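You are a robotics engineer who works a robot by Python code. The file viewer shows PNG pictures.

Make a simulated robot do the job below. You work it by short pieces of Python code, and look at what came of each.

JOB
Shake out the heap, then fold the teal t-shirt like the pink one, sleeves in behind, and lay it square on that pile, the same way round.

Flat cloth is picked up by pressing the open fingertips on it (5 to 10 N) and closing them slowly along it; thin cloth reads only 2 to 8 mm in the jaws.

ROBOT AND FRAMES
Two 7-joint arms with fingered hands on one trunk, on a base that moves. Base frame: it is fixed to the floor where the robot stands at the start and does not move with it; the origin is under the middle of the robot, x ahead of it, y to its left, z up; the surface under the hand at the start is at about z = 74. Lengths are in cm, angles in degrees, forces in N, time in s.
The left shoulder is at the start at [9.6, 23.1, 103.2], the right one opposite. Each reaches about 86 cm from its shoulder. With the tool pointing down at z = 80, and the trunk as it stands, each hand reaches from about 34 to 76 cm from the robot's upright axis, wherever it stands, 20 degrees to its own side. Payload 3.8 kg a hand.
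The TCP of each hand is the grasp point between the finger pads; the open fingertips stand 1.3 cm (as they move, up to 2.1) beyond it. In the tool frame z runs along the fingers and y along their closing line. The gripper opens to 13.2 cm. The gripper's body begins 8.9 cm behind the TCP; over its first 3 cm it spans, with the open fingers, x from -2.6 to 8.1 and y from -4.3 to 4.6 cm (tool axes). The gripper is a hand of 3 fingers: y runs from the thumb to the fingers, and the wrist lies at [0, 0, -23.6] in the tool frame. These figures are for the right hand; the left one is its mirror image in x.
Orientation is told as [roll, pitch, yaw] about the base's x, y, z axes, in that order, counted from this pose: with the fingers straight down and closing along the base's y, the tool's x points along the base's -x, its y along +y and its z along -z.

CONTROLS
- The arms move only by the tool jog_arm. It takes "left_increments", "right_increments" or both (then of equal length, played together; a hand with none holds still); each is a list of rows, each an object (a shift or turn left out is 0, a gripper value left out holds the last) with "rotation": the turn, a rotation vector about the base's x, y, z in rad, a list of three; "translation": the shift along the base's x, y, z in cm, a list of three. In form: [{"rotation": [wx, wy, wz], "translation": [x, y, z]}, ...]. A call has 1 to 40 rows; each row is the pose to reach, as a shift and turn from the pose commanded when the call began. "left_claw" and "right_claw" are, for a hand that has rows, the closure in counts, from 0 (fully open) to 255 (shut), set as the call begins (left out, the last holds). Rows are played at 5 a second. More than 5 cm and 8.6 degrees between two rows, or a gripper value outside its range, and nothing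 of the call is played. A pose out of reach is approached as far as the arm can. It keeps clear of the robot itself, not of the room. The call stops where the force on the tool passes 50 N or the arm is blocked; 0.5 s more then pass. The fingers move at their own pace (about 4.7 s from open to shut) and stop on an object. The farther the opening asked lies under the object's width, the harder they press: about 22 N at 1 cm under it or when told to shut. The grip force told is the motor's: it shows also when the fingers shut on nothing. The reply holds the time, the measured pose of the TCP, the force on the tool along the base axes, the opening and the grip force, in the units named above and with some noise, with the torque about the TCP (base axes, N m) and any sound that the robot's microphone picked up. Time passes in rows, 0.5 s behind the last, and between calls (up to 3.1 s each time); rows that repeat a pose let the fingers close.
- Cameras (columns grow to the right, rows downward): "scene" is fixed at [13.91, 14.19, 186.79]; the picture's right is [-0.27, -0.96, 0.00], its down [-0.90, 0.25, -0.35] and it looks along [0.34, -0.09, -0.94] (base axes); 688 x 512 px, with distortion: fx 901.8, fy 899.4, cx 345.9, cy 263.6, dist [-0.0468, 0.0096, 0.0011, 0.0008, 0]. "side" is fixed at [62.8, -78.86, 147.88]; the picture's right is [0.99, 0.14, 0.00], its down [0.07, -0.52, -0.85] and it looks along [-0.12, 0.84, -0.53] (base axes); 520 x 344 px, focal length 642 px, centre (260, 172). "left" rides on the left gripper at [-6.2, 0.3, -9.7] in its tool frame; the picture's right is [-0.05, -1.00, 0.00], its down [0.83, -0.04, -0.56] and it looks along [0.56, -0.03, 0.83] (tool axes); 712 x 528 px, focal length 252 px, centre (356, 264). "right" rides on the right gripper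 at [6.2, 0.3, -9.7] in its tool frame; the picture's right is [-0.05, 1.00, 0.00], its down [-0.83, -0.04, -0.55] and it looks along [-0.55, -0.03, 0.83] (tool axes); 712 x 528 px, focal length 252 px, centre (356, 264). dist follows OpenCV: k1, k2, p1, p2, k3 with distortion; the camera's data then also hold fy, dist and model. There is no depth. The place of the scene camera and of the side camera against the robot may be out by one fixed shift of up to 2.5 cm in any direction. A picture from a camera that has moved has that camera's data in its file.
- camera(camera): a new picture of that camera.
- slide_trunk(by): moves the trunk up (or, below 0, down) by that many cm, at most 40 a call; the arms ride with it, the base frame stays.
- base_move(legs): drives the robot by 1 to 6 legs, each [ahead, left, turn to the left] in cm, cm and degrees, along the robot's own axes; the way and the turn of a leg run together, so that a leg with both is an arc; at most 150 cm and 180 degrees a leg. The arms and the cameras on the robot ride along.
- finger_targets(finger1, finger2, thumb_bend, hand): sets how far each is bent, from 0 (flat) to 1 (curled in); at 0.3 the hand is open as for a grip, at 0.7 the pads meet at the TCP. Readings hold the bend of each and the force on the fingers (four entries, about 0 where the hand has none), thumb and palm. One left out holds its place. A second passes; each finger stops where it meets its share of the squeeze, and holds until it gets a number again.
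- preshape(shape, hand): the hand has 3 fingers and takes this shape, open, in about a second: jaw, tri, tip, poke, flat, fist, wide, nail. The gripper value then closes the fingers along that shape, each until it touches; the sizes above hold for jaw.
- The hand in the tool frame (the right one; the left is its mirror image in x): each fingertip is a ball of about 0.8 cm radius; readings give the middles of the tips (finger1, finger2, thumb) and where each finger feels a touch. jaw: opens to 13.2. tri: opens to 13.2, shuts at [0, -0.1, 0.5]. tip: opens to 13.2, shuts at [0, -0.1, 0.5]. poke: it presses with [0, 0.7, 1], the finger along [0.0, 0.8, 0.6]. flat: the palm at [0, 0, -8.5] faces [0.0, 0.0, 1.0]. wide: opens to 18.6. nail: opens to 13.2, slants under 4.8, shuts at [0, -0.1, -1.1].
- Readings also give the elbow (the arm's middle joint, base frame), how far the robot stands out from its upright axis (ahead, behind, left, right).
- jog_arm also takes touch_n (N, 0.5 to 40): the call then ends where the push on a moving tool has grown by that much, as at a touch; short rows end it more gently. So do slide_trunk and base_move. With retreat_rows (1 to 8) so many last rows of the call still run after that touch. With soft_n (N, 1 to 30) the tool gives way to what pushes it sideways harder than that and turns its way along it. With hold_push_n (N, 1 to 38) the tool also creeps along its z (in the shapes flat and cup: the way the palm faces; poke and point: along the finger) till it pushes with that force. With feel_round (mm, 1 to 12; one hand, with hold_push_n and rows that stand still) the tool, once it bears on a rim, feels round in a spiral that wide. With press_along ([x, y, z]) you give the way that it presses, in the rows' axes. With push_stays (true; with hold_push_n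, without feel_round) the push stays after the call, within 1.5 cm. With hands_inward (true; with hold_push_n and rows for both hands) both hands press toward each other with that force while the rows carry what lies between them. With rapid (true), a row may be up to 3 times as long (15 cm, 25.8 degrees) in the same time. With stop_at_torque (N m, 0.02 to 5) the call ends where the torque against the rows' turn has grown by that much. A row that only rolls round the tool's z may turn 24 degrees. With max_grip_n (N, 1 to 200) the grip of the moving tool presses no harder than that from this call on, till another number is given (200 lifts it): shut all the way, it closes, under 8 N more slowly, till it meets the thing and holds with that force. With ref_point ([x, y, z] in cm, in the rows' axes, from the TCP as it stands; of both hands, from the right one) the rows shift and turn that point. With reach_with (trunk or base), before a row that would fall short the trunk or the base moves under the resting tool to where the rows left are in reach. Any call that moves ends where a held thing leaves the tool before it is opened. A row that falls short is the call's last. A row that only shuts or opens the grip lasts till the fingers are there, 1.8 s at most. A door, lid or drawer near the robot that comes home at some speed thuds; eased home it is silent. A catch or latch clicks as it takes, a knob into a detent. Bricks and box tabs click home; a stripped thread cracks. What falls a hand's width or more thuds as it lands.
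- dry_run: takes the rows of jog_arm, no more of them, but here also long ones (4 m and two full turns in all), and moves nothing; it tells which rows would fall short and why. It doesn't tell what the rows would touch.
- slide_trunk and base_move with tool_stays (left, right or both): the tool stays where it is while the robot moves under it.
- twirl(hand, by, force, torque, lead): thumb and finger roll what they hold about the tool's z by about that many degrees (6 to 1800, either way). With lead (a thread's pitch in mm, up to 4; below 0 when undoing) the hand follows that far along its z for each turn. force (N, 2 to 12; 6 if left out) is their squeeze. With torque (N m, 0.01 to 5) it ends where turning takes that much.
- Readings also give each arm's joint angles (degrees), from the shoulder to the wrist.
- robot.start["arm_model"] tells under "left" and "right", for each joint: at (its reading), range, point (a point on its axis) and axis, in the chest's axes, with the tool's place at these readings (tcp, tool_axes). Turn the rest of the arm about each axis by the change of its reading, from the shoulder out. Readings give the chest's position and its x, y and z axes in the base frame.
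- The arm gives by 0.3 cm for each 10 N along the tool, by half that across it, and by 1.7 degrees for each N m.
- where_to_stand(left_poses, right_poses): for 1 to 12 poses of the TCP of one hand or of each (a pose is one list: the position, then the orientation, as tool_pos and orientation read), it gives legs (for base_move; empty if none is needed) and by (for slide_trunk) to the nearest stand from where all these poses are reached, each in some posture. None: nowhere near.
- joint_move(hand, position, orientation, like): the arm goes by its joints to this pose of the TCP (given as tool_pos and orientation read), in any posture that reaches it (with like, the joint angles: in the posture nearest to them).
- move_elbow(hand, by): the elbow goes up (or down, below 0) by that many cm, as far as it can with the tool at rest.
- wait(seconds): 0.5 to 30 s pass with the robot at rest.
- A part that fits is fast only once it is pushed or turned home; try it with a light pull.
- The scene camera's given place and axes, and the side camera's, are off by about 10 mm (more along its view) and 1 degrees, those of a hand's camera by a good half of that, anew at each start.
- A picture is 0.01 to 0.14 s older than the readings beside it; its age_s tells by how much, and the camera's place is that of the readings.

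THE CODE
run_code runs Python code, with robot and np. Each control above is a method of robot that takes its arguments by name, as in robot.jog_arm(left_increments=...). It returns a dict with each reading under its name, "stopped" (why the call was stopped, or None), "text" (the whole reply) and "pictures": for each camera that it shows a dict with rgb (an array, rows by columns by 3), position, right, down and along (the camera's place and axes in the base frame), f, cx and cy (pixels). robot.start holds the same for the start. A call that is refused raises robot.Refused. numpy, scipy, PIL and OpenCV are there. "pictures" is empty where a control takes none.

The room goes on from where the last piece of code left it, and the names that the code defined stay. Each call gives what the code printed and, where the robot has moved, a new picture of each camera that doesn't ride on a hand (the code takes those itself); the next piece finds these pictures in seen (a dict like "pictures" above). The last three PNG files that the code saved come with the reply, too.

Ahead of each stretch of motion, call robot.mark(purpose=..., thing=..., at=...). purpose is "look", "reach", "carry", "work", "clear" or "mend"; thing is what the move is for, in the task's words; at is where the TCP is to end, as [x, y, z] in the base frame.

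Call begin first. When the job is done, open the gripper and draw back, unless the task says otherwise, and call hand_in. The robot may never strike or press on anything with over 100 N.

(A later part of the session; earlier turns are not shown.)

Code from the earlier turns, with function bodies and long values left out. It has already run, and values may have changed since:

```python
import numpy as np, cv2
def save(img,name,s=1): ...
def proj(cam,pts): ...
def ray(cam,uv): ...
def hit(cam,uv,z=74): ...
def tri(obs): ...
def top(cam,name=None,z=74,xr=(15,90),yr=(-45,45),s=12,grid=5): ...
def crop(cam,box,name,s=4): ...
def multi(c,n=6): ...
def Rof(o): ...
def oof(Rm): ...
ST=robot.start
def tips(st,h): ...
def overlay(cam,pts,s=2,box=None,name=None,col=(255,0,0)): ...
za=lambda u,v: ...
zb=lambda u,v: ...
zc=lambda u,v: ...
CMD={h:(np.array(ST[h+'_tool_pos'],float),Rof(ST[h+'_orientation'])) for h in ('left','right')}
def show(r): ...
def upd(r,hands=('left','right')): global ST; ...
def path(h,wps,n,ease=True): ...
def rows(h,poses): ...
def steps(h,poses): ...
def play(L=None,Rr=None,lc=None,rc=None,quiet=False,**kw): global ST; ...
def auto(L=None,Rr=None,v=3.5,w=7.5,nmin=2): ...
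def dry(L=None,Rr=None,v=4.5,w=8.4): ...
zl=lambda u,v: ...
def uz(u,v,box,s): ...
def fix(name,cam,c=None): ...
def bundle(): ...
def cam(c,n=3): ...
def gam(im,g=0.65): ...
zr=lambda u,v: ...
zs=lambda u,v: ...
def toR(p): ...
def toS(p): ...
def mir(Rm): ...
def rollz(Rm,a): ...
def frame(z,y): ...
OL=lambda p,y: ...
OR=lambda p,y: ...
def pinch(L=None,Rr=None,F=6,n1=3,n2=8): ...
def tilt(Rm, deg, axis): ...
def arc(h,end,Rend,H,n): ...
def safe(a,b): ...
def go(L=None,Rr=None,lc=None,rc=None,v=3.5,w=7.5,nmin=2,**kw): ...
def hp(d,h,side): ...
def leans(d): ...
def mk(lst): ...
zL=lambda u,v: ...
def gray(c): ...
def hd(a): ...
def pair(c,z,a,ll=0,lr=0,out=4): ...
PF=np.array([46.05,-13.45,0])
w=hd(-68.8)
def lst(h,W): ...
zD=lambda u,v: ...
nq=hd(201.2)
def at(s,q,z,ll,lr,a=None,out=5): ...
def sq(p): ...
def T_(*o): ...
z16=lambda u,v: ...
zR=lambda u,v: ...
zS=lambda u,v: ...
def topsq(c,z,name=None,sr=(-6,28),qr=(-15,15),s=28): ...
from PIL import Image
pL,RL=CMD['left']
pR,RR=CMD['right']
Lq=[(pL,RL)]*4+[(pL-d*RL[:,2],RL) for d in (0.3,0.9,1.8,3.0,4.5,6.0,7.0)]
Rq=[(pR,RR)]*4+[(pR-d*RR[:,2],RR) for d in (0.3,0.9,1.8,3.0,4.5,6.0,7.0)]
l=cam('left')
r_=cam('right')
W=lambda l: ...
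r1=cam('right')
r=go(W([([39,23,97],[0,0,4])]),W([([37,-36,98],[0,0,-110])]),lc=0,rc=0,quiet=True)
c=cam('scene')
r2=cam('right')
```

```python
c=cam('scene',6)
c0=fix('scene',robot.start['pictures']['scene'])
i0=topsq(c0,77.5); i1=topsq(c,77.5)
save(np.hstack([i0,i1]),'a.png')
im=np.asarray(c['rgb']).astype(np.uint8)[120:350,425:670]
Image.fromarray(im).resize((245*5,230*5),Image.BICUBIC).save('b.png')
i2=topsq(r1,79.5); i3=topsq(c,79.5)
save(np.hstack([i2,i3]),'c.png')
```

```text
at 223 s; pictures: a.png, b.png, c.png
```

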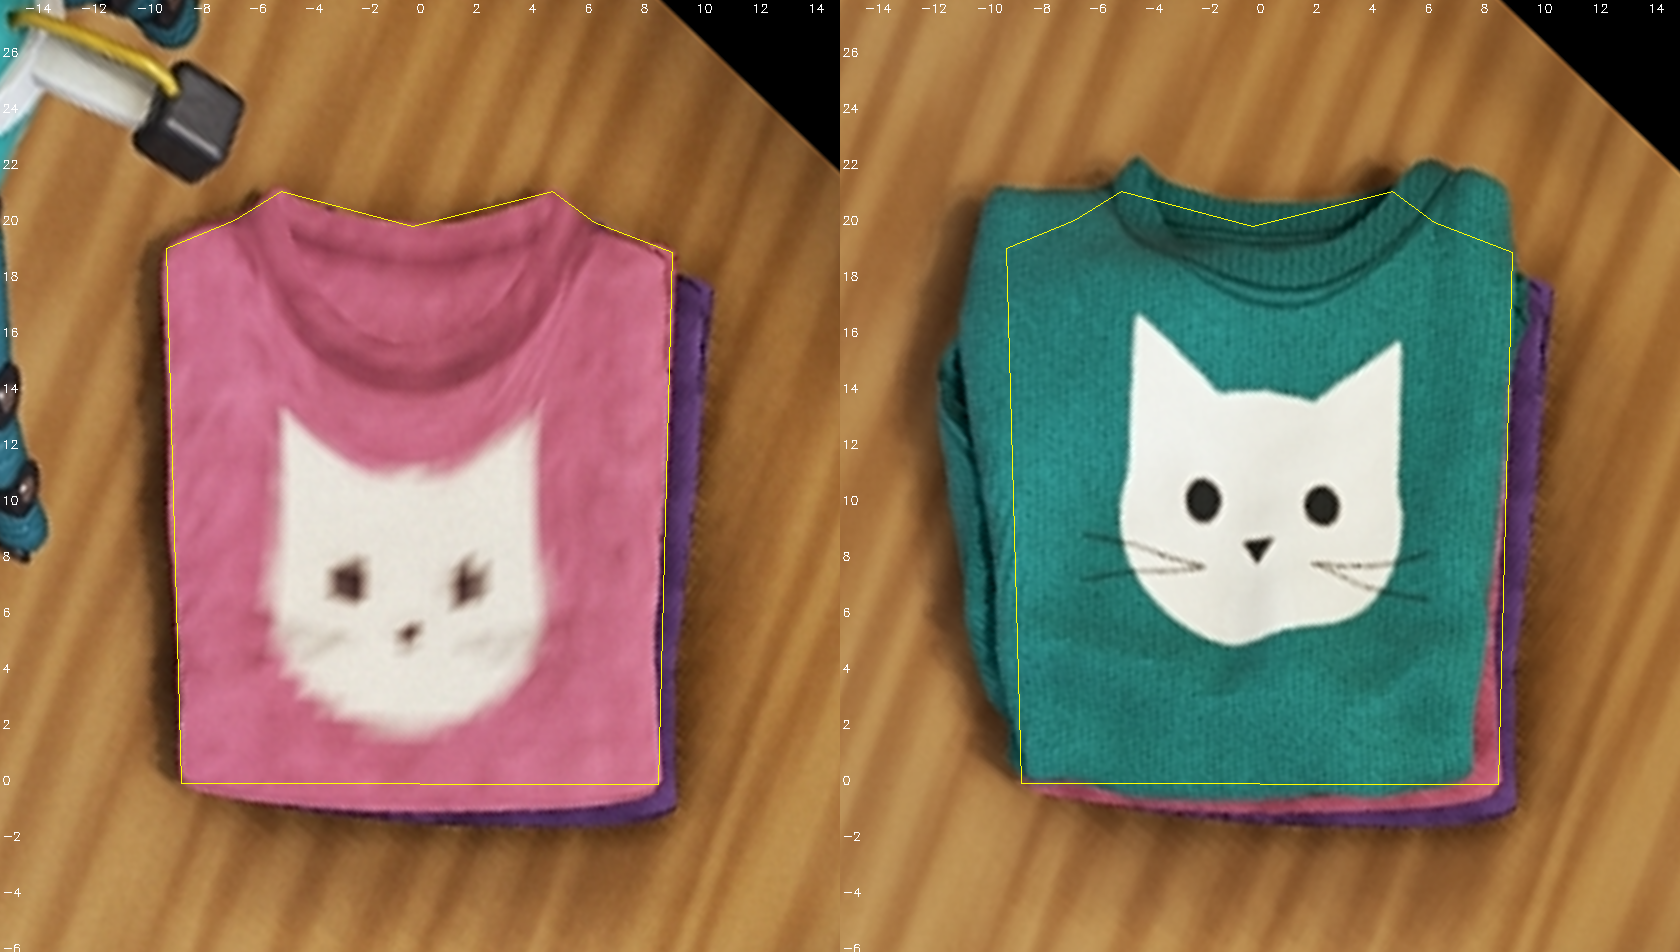

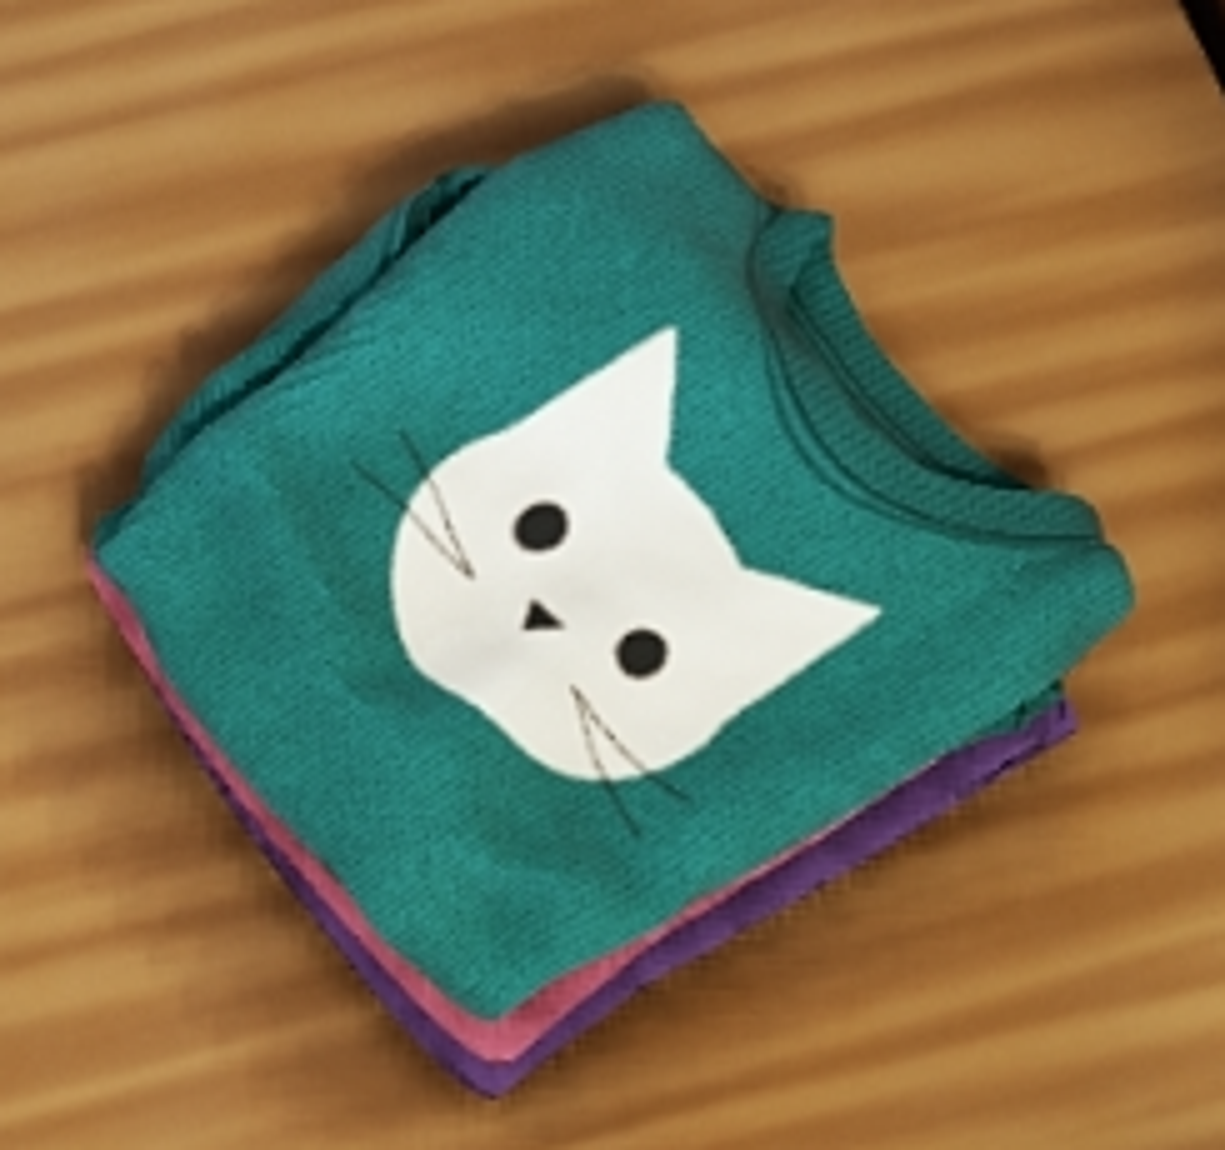

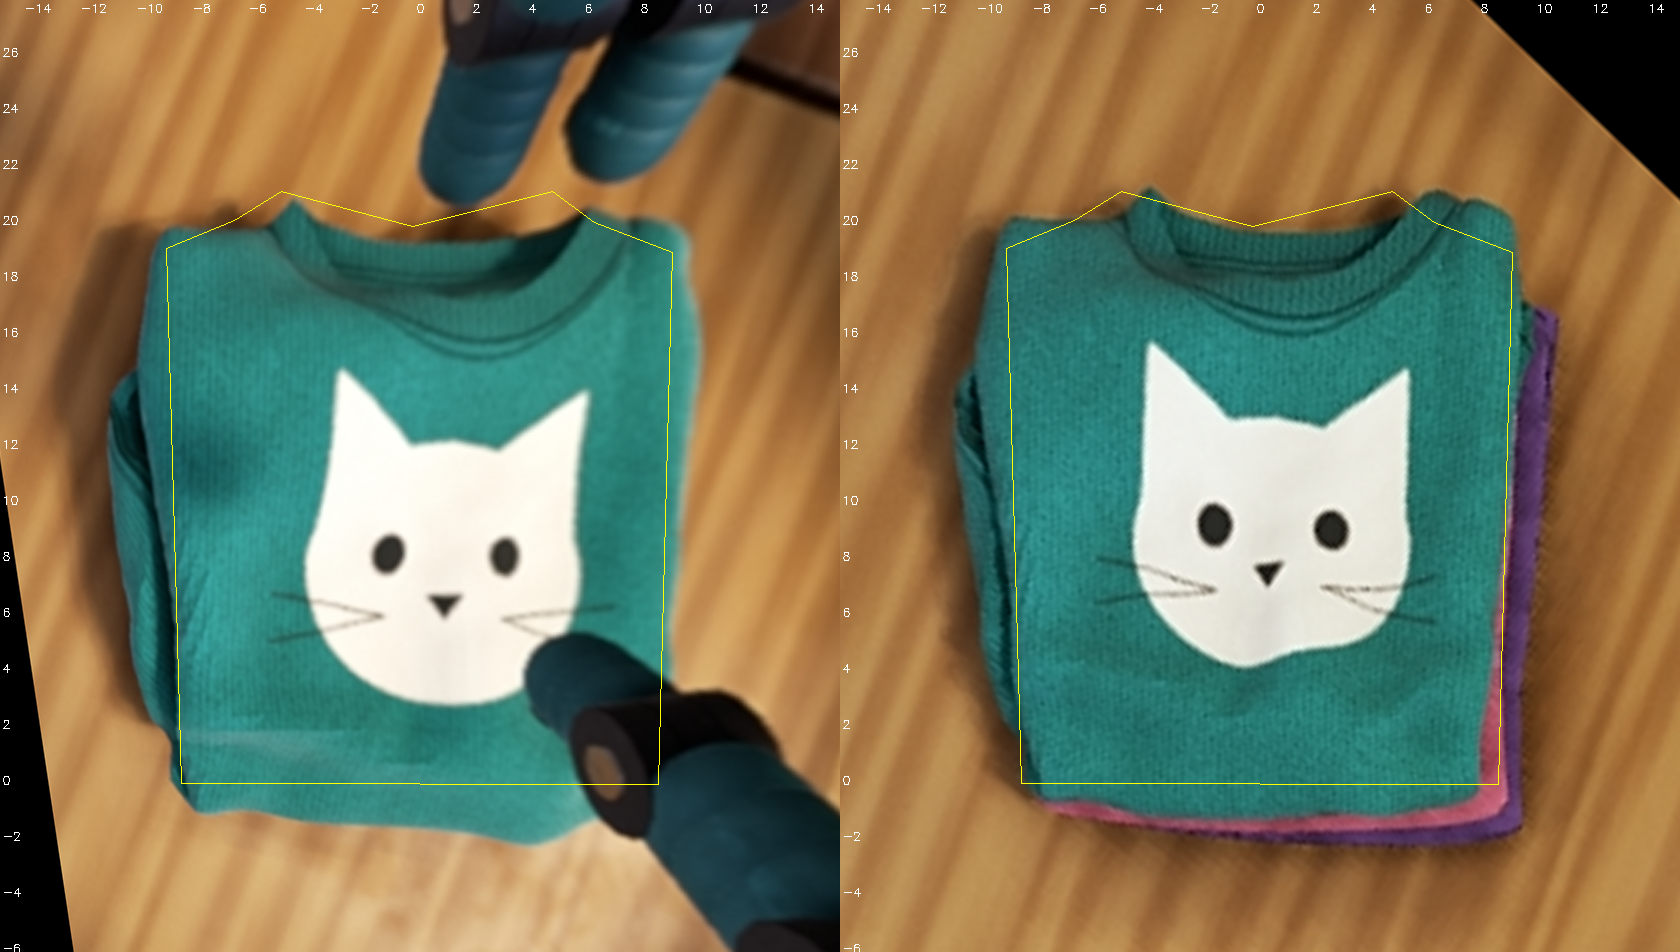

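```python
def uvq(cc,x,y,z=79.5,sr=(-6,28),qr=(-15,15),s=28):
    P=PF+(sr[1]-y/s)*w+(qr[0]+x/s)*nq+np.array([0,0,z])
    return proj(cc,P[None,None])[0,0]
pairs={'eyeFar':((388,554),(375,524)),'eyeNear':((505,556),(492,530)),'nose':((445,604),(428,571)),
'earFar':((342,368),(310,342)),'earNear':((588,391),(569,368)),'whFar':((384,616),(376,590)),'whNear':((503,620),(483,587)),
'whFarTip1':((272,593),(257,557)),'whFarTip2':((270,640),(256,603)),'collarFar':((295,202),(311,187)),'shoulderFar':((168,228),(172,217)),
'foldFar':((197,811),(205,800)),'lobeEnd':((120,380),(122,380)),'collarNear':((592,207),(595,190)),'headL':((411,444),(390,418)),'headR':((499,449),(486,427))}
for k,(a_,b_) in pairs.items():
    p,e=T_((r1,uvq(r1,*a_)),(c,uvq(c,*b_)))
    print(k,np.round(p,1),e)
sd=cam('side',6)
Image.fromarray(np.asarray(sd['rgb']).astype(np.uint8)[290:344,130:300]).resize((170*7,54*7),Image.BICUBIC).save('a.png')
im=np.asarray(r1['rgb']).astype(np.float32)[50:130,160:450]/255
Image.fromarray((255*im**0.6).astype(np.uint8)).resize((290*5,80*5),Image.BICUBIC).save('b.png')
print(r1['position'],sq(r1['position']))
```

```text
eyeFar [ 8.4 -1.4 81.1] [0.25 0.25]
eyeNear [ 8.3  2.6 80.7] [0.24 0.24]
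nose [ 6.7  0.4 81.1] [0.24 0.24]
earFar [14.2 -3.3 82.3] [0.15 0.15]
earNear [14.   5.4 80.7] [0.26 0.26]
whFar [ 6.3 -1.5 80.7] [0.22 0.22]
whNear [ 6.2  2.4 81.1] [0.23 0.23]
whFarTip1 [ 7.1 -5.4 81.7] [0.18 0.18]
whFarTip2 [ 5.5 -5.5 81.6] [0.17 0.17]
collarFar [21.8 -4.2 78.1] [0.26 0.26]
shoulderFar [20.2 -9.  79.2] [0.19 0.19]
foldFar [-0.8 -7.8 79.8] [0.2 0.2]
lobeEnd [ 14.5 -10.7  79.3] [0.03 0.03]
collarNear [20.9  6.2 79.5] [0.27 0.27]
headL [12.  -0.8 81.3] [0.2 0.2]
headR [12.   2.5 80.6] [0.23 0.23]
[ 56.89204172 -18.01756887 104.14661141] [  8.2  -8.5 104.1]
at 223 s; pictures: a.png, b.png
```

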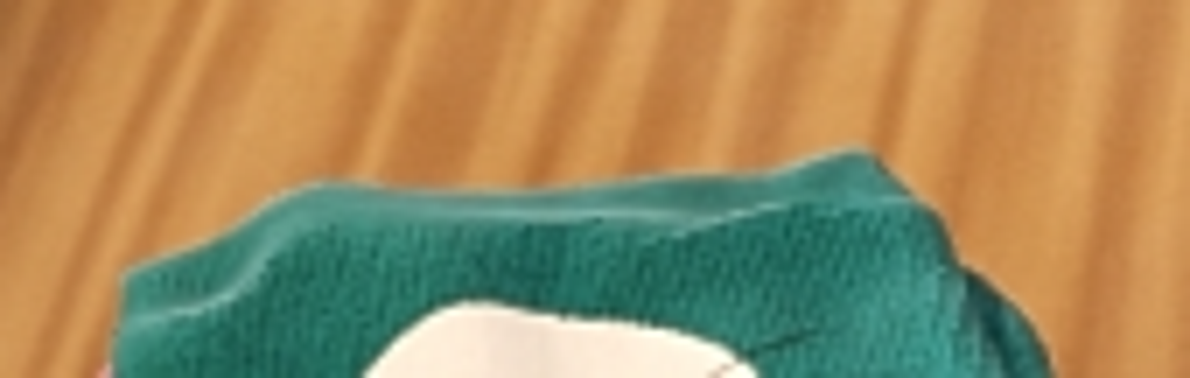

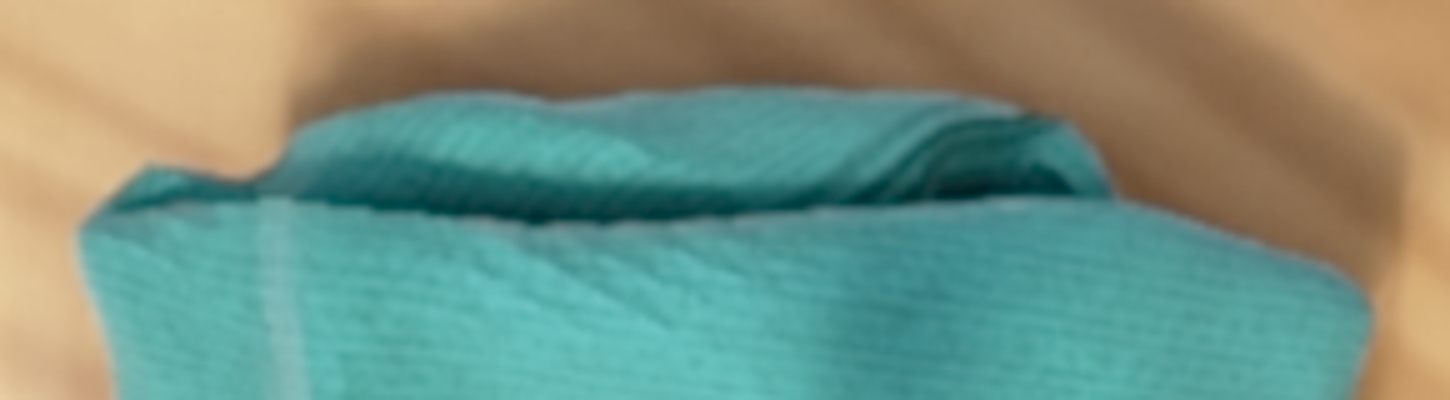

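```python
r=robot.wait(seconds=3)
c2=cam('scene',6)
def mask(cc):
    im=topsq(cc,79.8).astype(int)
    R_,G_,B_=im[...,0],im[...,1],im[...,2]
    m=((G_>R_+12)&(B_>R_+5))|((R_>190)&(G_>190)&(B_>180))
    m=cv2.morphologyEx(m.astype(np.uint8),cv2.MORPH_CLOSE,np.ones((15,15),np.uint8))
    m=cv2.morphologyEx(m,cv2.MORPH_OPEN,np.ones((5,5),np.uint8))
    cs,_=cv2.findContours(m,cv2.RETR_EXTERNAL,cv2.CHAIN_APPROX_SIMPLE)
    k=max(cs,key=cv2.contourArea); (cx,cy),(a_,b_),an=cv2.minAreaRect(k)
    M=cv2.moments(k)
    return dict(area=round(cv2.contourArea(k)/784),rect=(round(a_/28,1),round(b_/28,1),round(an,1)),cen=(round(28-M['m01']/M['m00']/28,2),round(-15+M['m10']/M['m00']/28,2)))
print(mask(c),mask(c2))
im=topsq(c0,77.5).astype(int); R_,G_,B_=im[...,0],im[...,1],im[...,2]
m=((R_>G_+45)&(B_>G_+5)&(R_>B_+30))|((R_>190)&(G_>190)&(B_>180))
m=cv2.morphologyEx(m.astype(np.uint8),cv2.MORPH_CLOSE,np.ones((15,15),np.uint8))
cs,_=cv2.findContours(m,cv2.RETR_EXTERNAL,cv2.CHAIN_APPROX_SIMPLE);k=max(cs,key=cv2.contourArea);M=cv2.moments(k)
rc=cv2.minAreaRect(k)
print('pink',round(cv2.contourArea(k)/784),np.round(np.array(rc[1])/28,1),round(rc[2],1),round(28-M['m01']/M['m00']/28,2),round(-15+M['m10']/M['m00']/28,2))
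for k in ('left_tool_pos','right_tool_pos','left_gripper_width','right_gripper_width'): print(k,r[k])
save(np.hstack([np.asarray(c0['rgb']).astype(np.uint8),np.asarray(c2['rgb']).astype(np.uint8)]),'a.png')
```

```text
{'area': 389, 'rect': (20.5, 22.2, 0.6), 'cen': (9.8, -0.5)} {'area': 389, 'rect': (20.5, 22.2, 0.6), 'cen': (9.8, -0.5)}
pink 367 [18.4 22.1] 0.6 9.84 -0.1
left_tool_pos [38.92, 23.05, 96.62]
right_tool_pos [37.02, -36.1, 97.63]
left_gripper_width 13.17
right_gripper_width 13.12
at 226 s; pictures: scene, side, a.png
```

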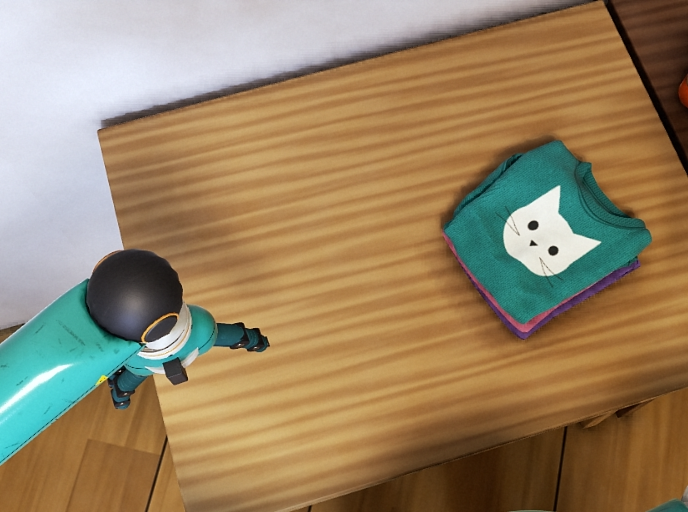

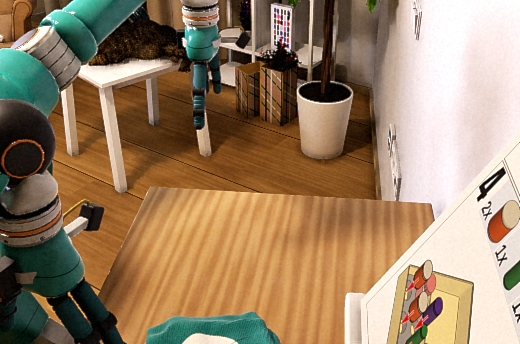

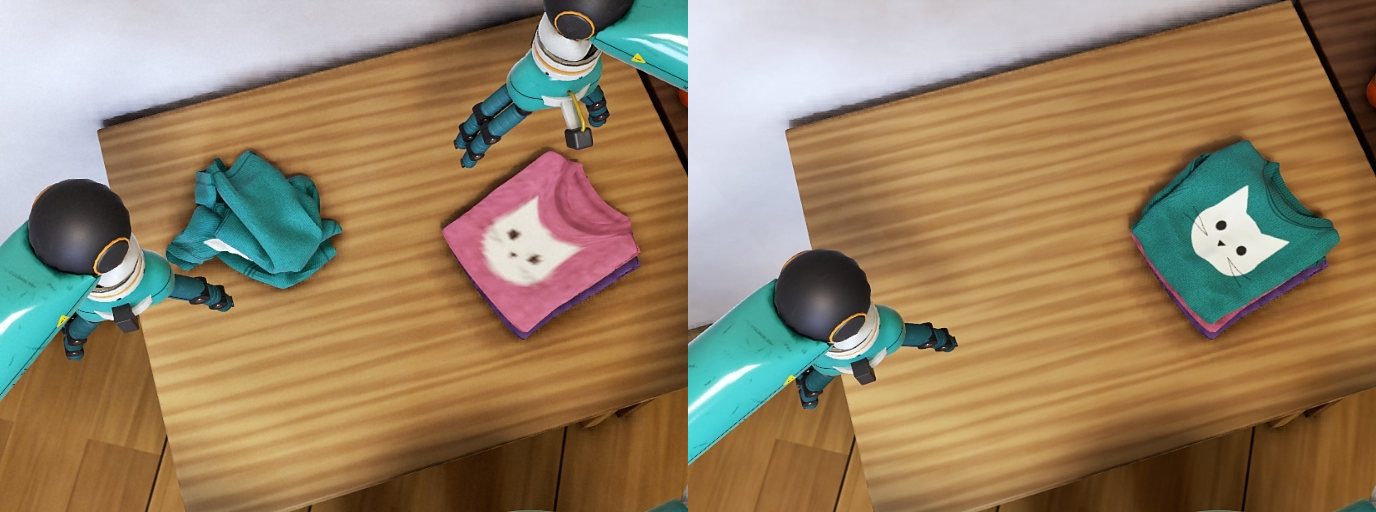

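Request:
hand_in()

```text
Handed in.
```

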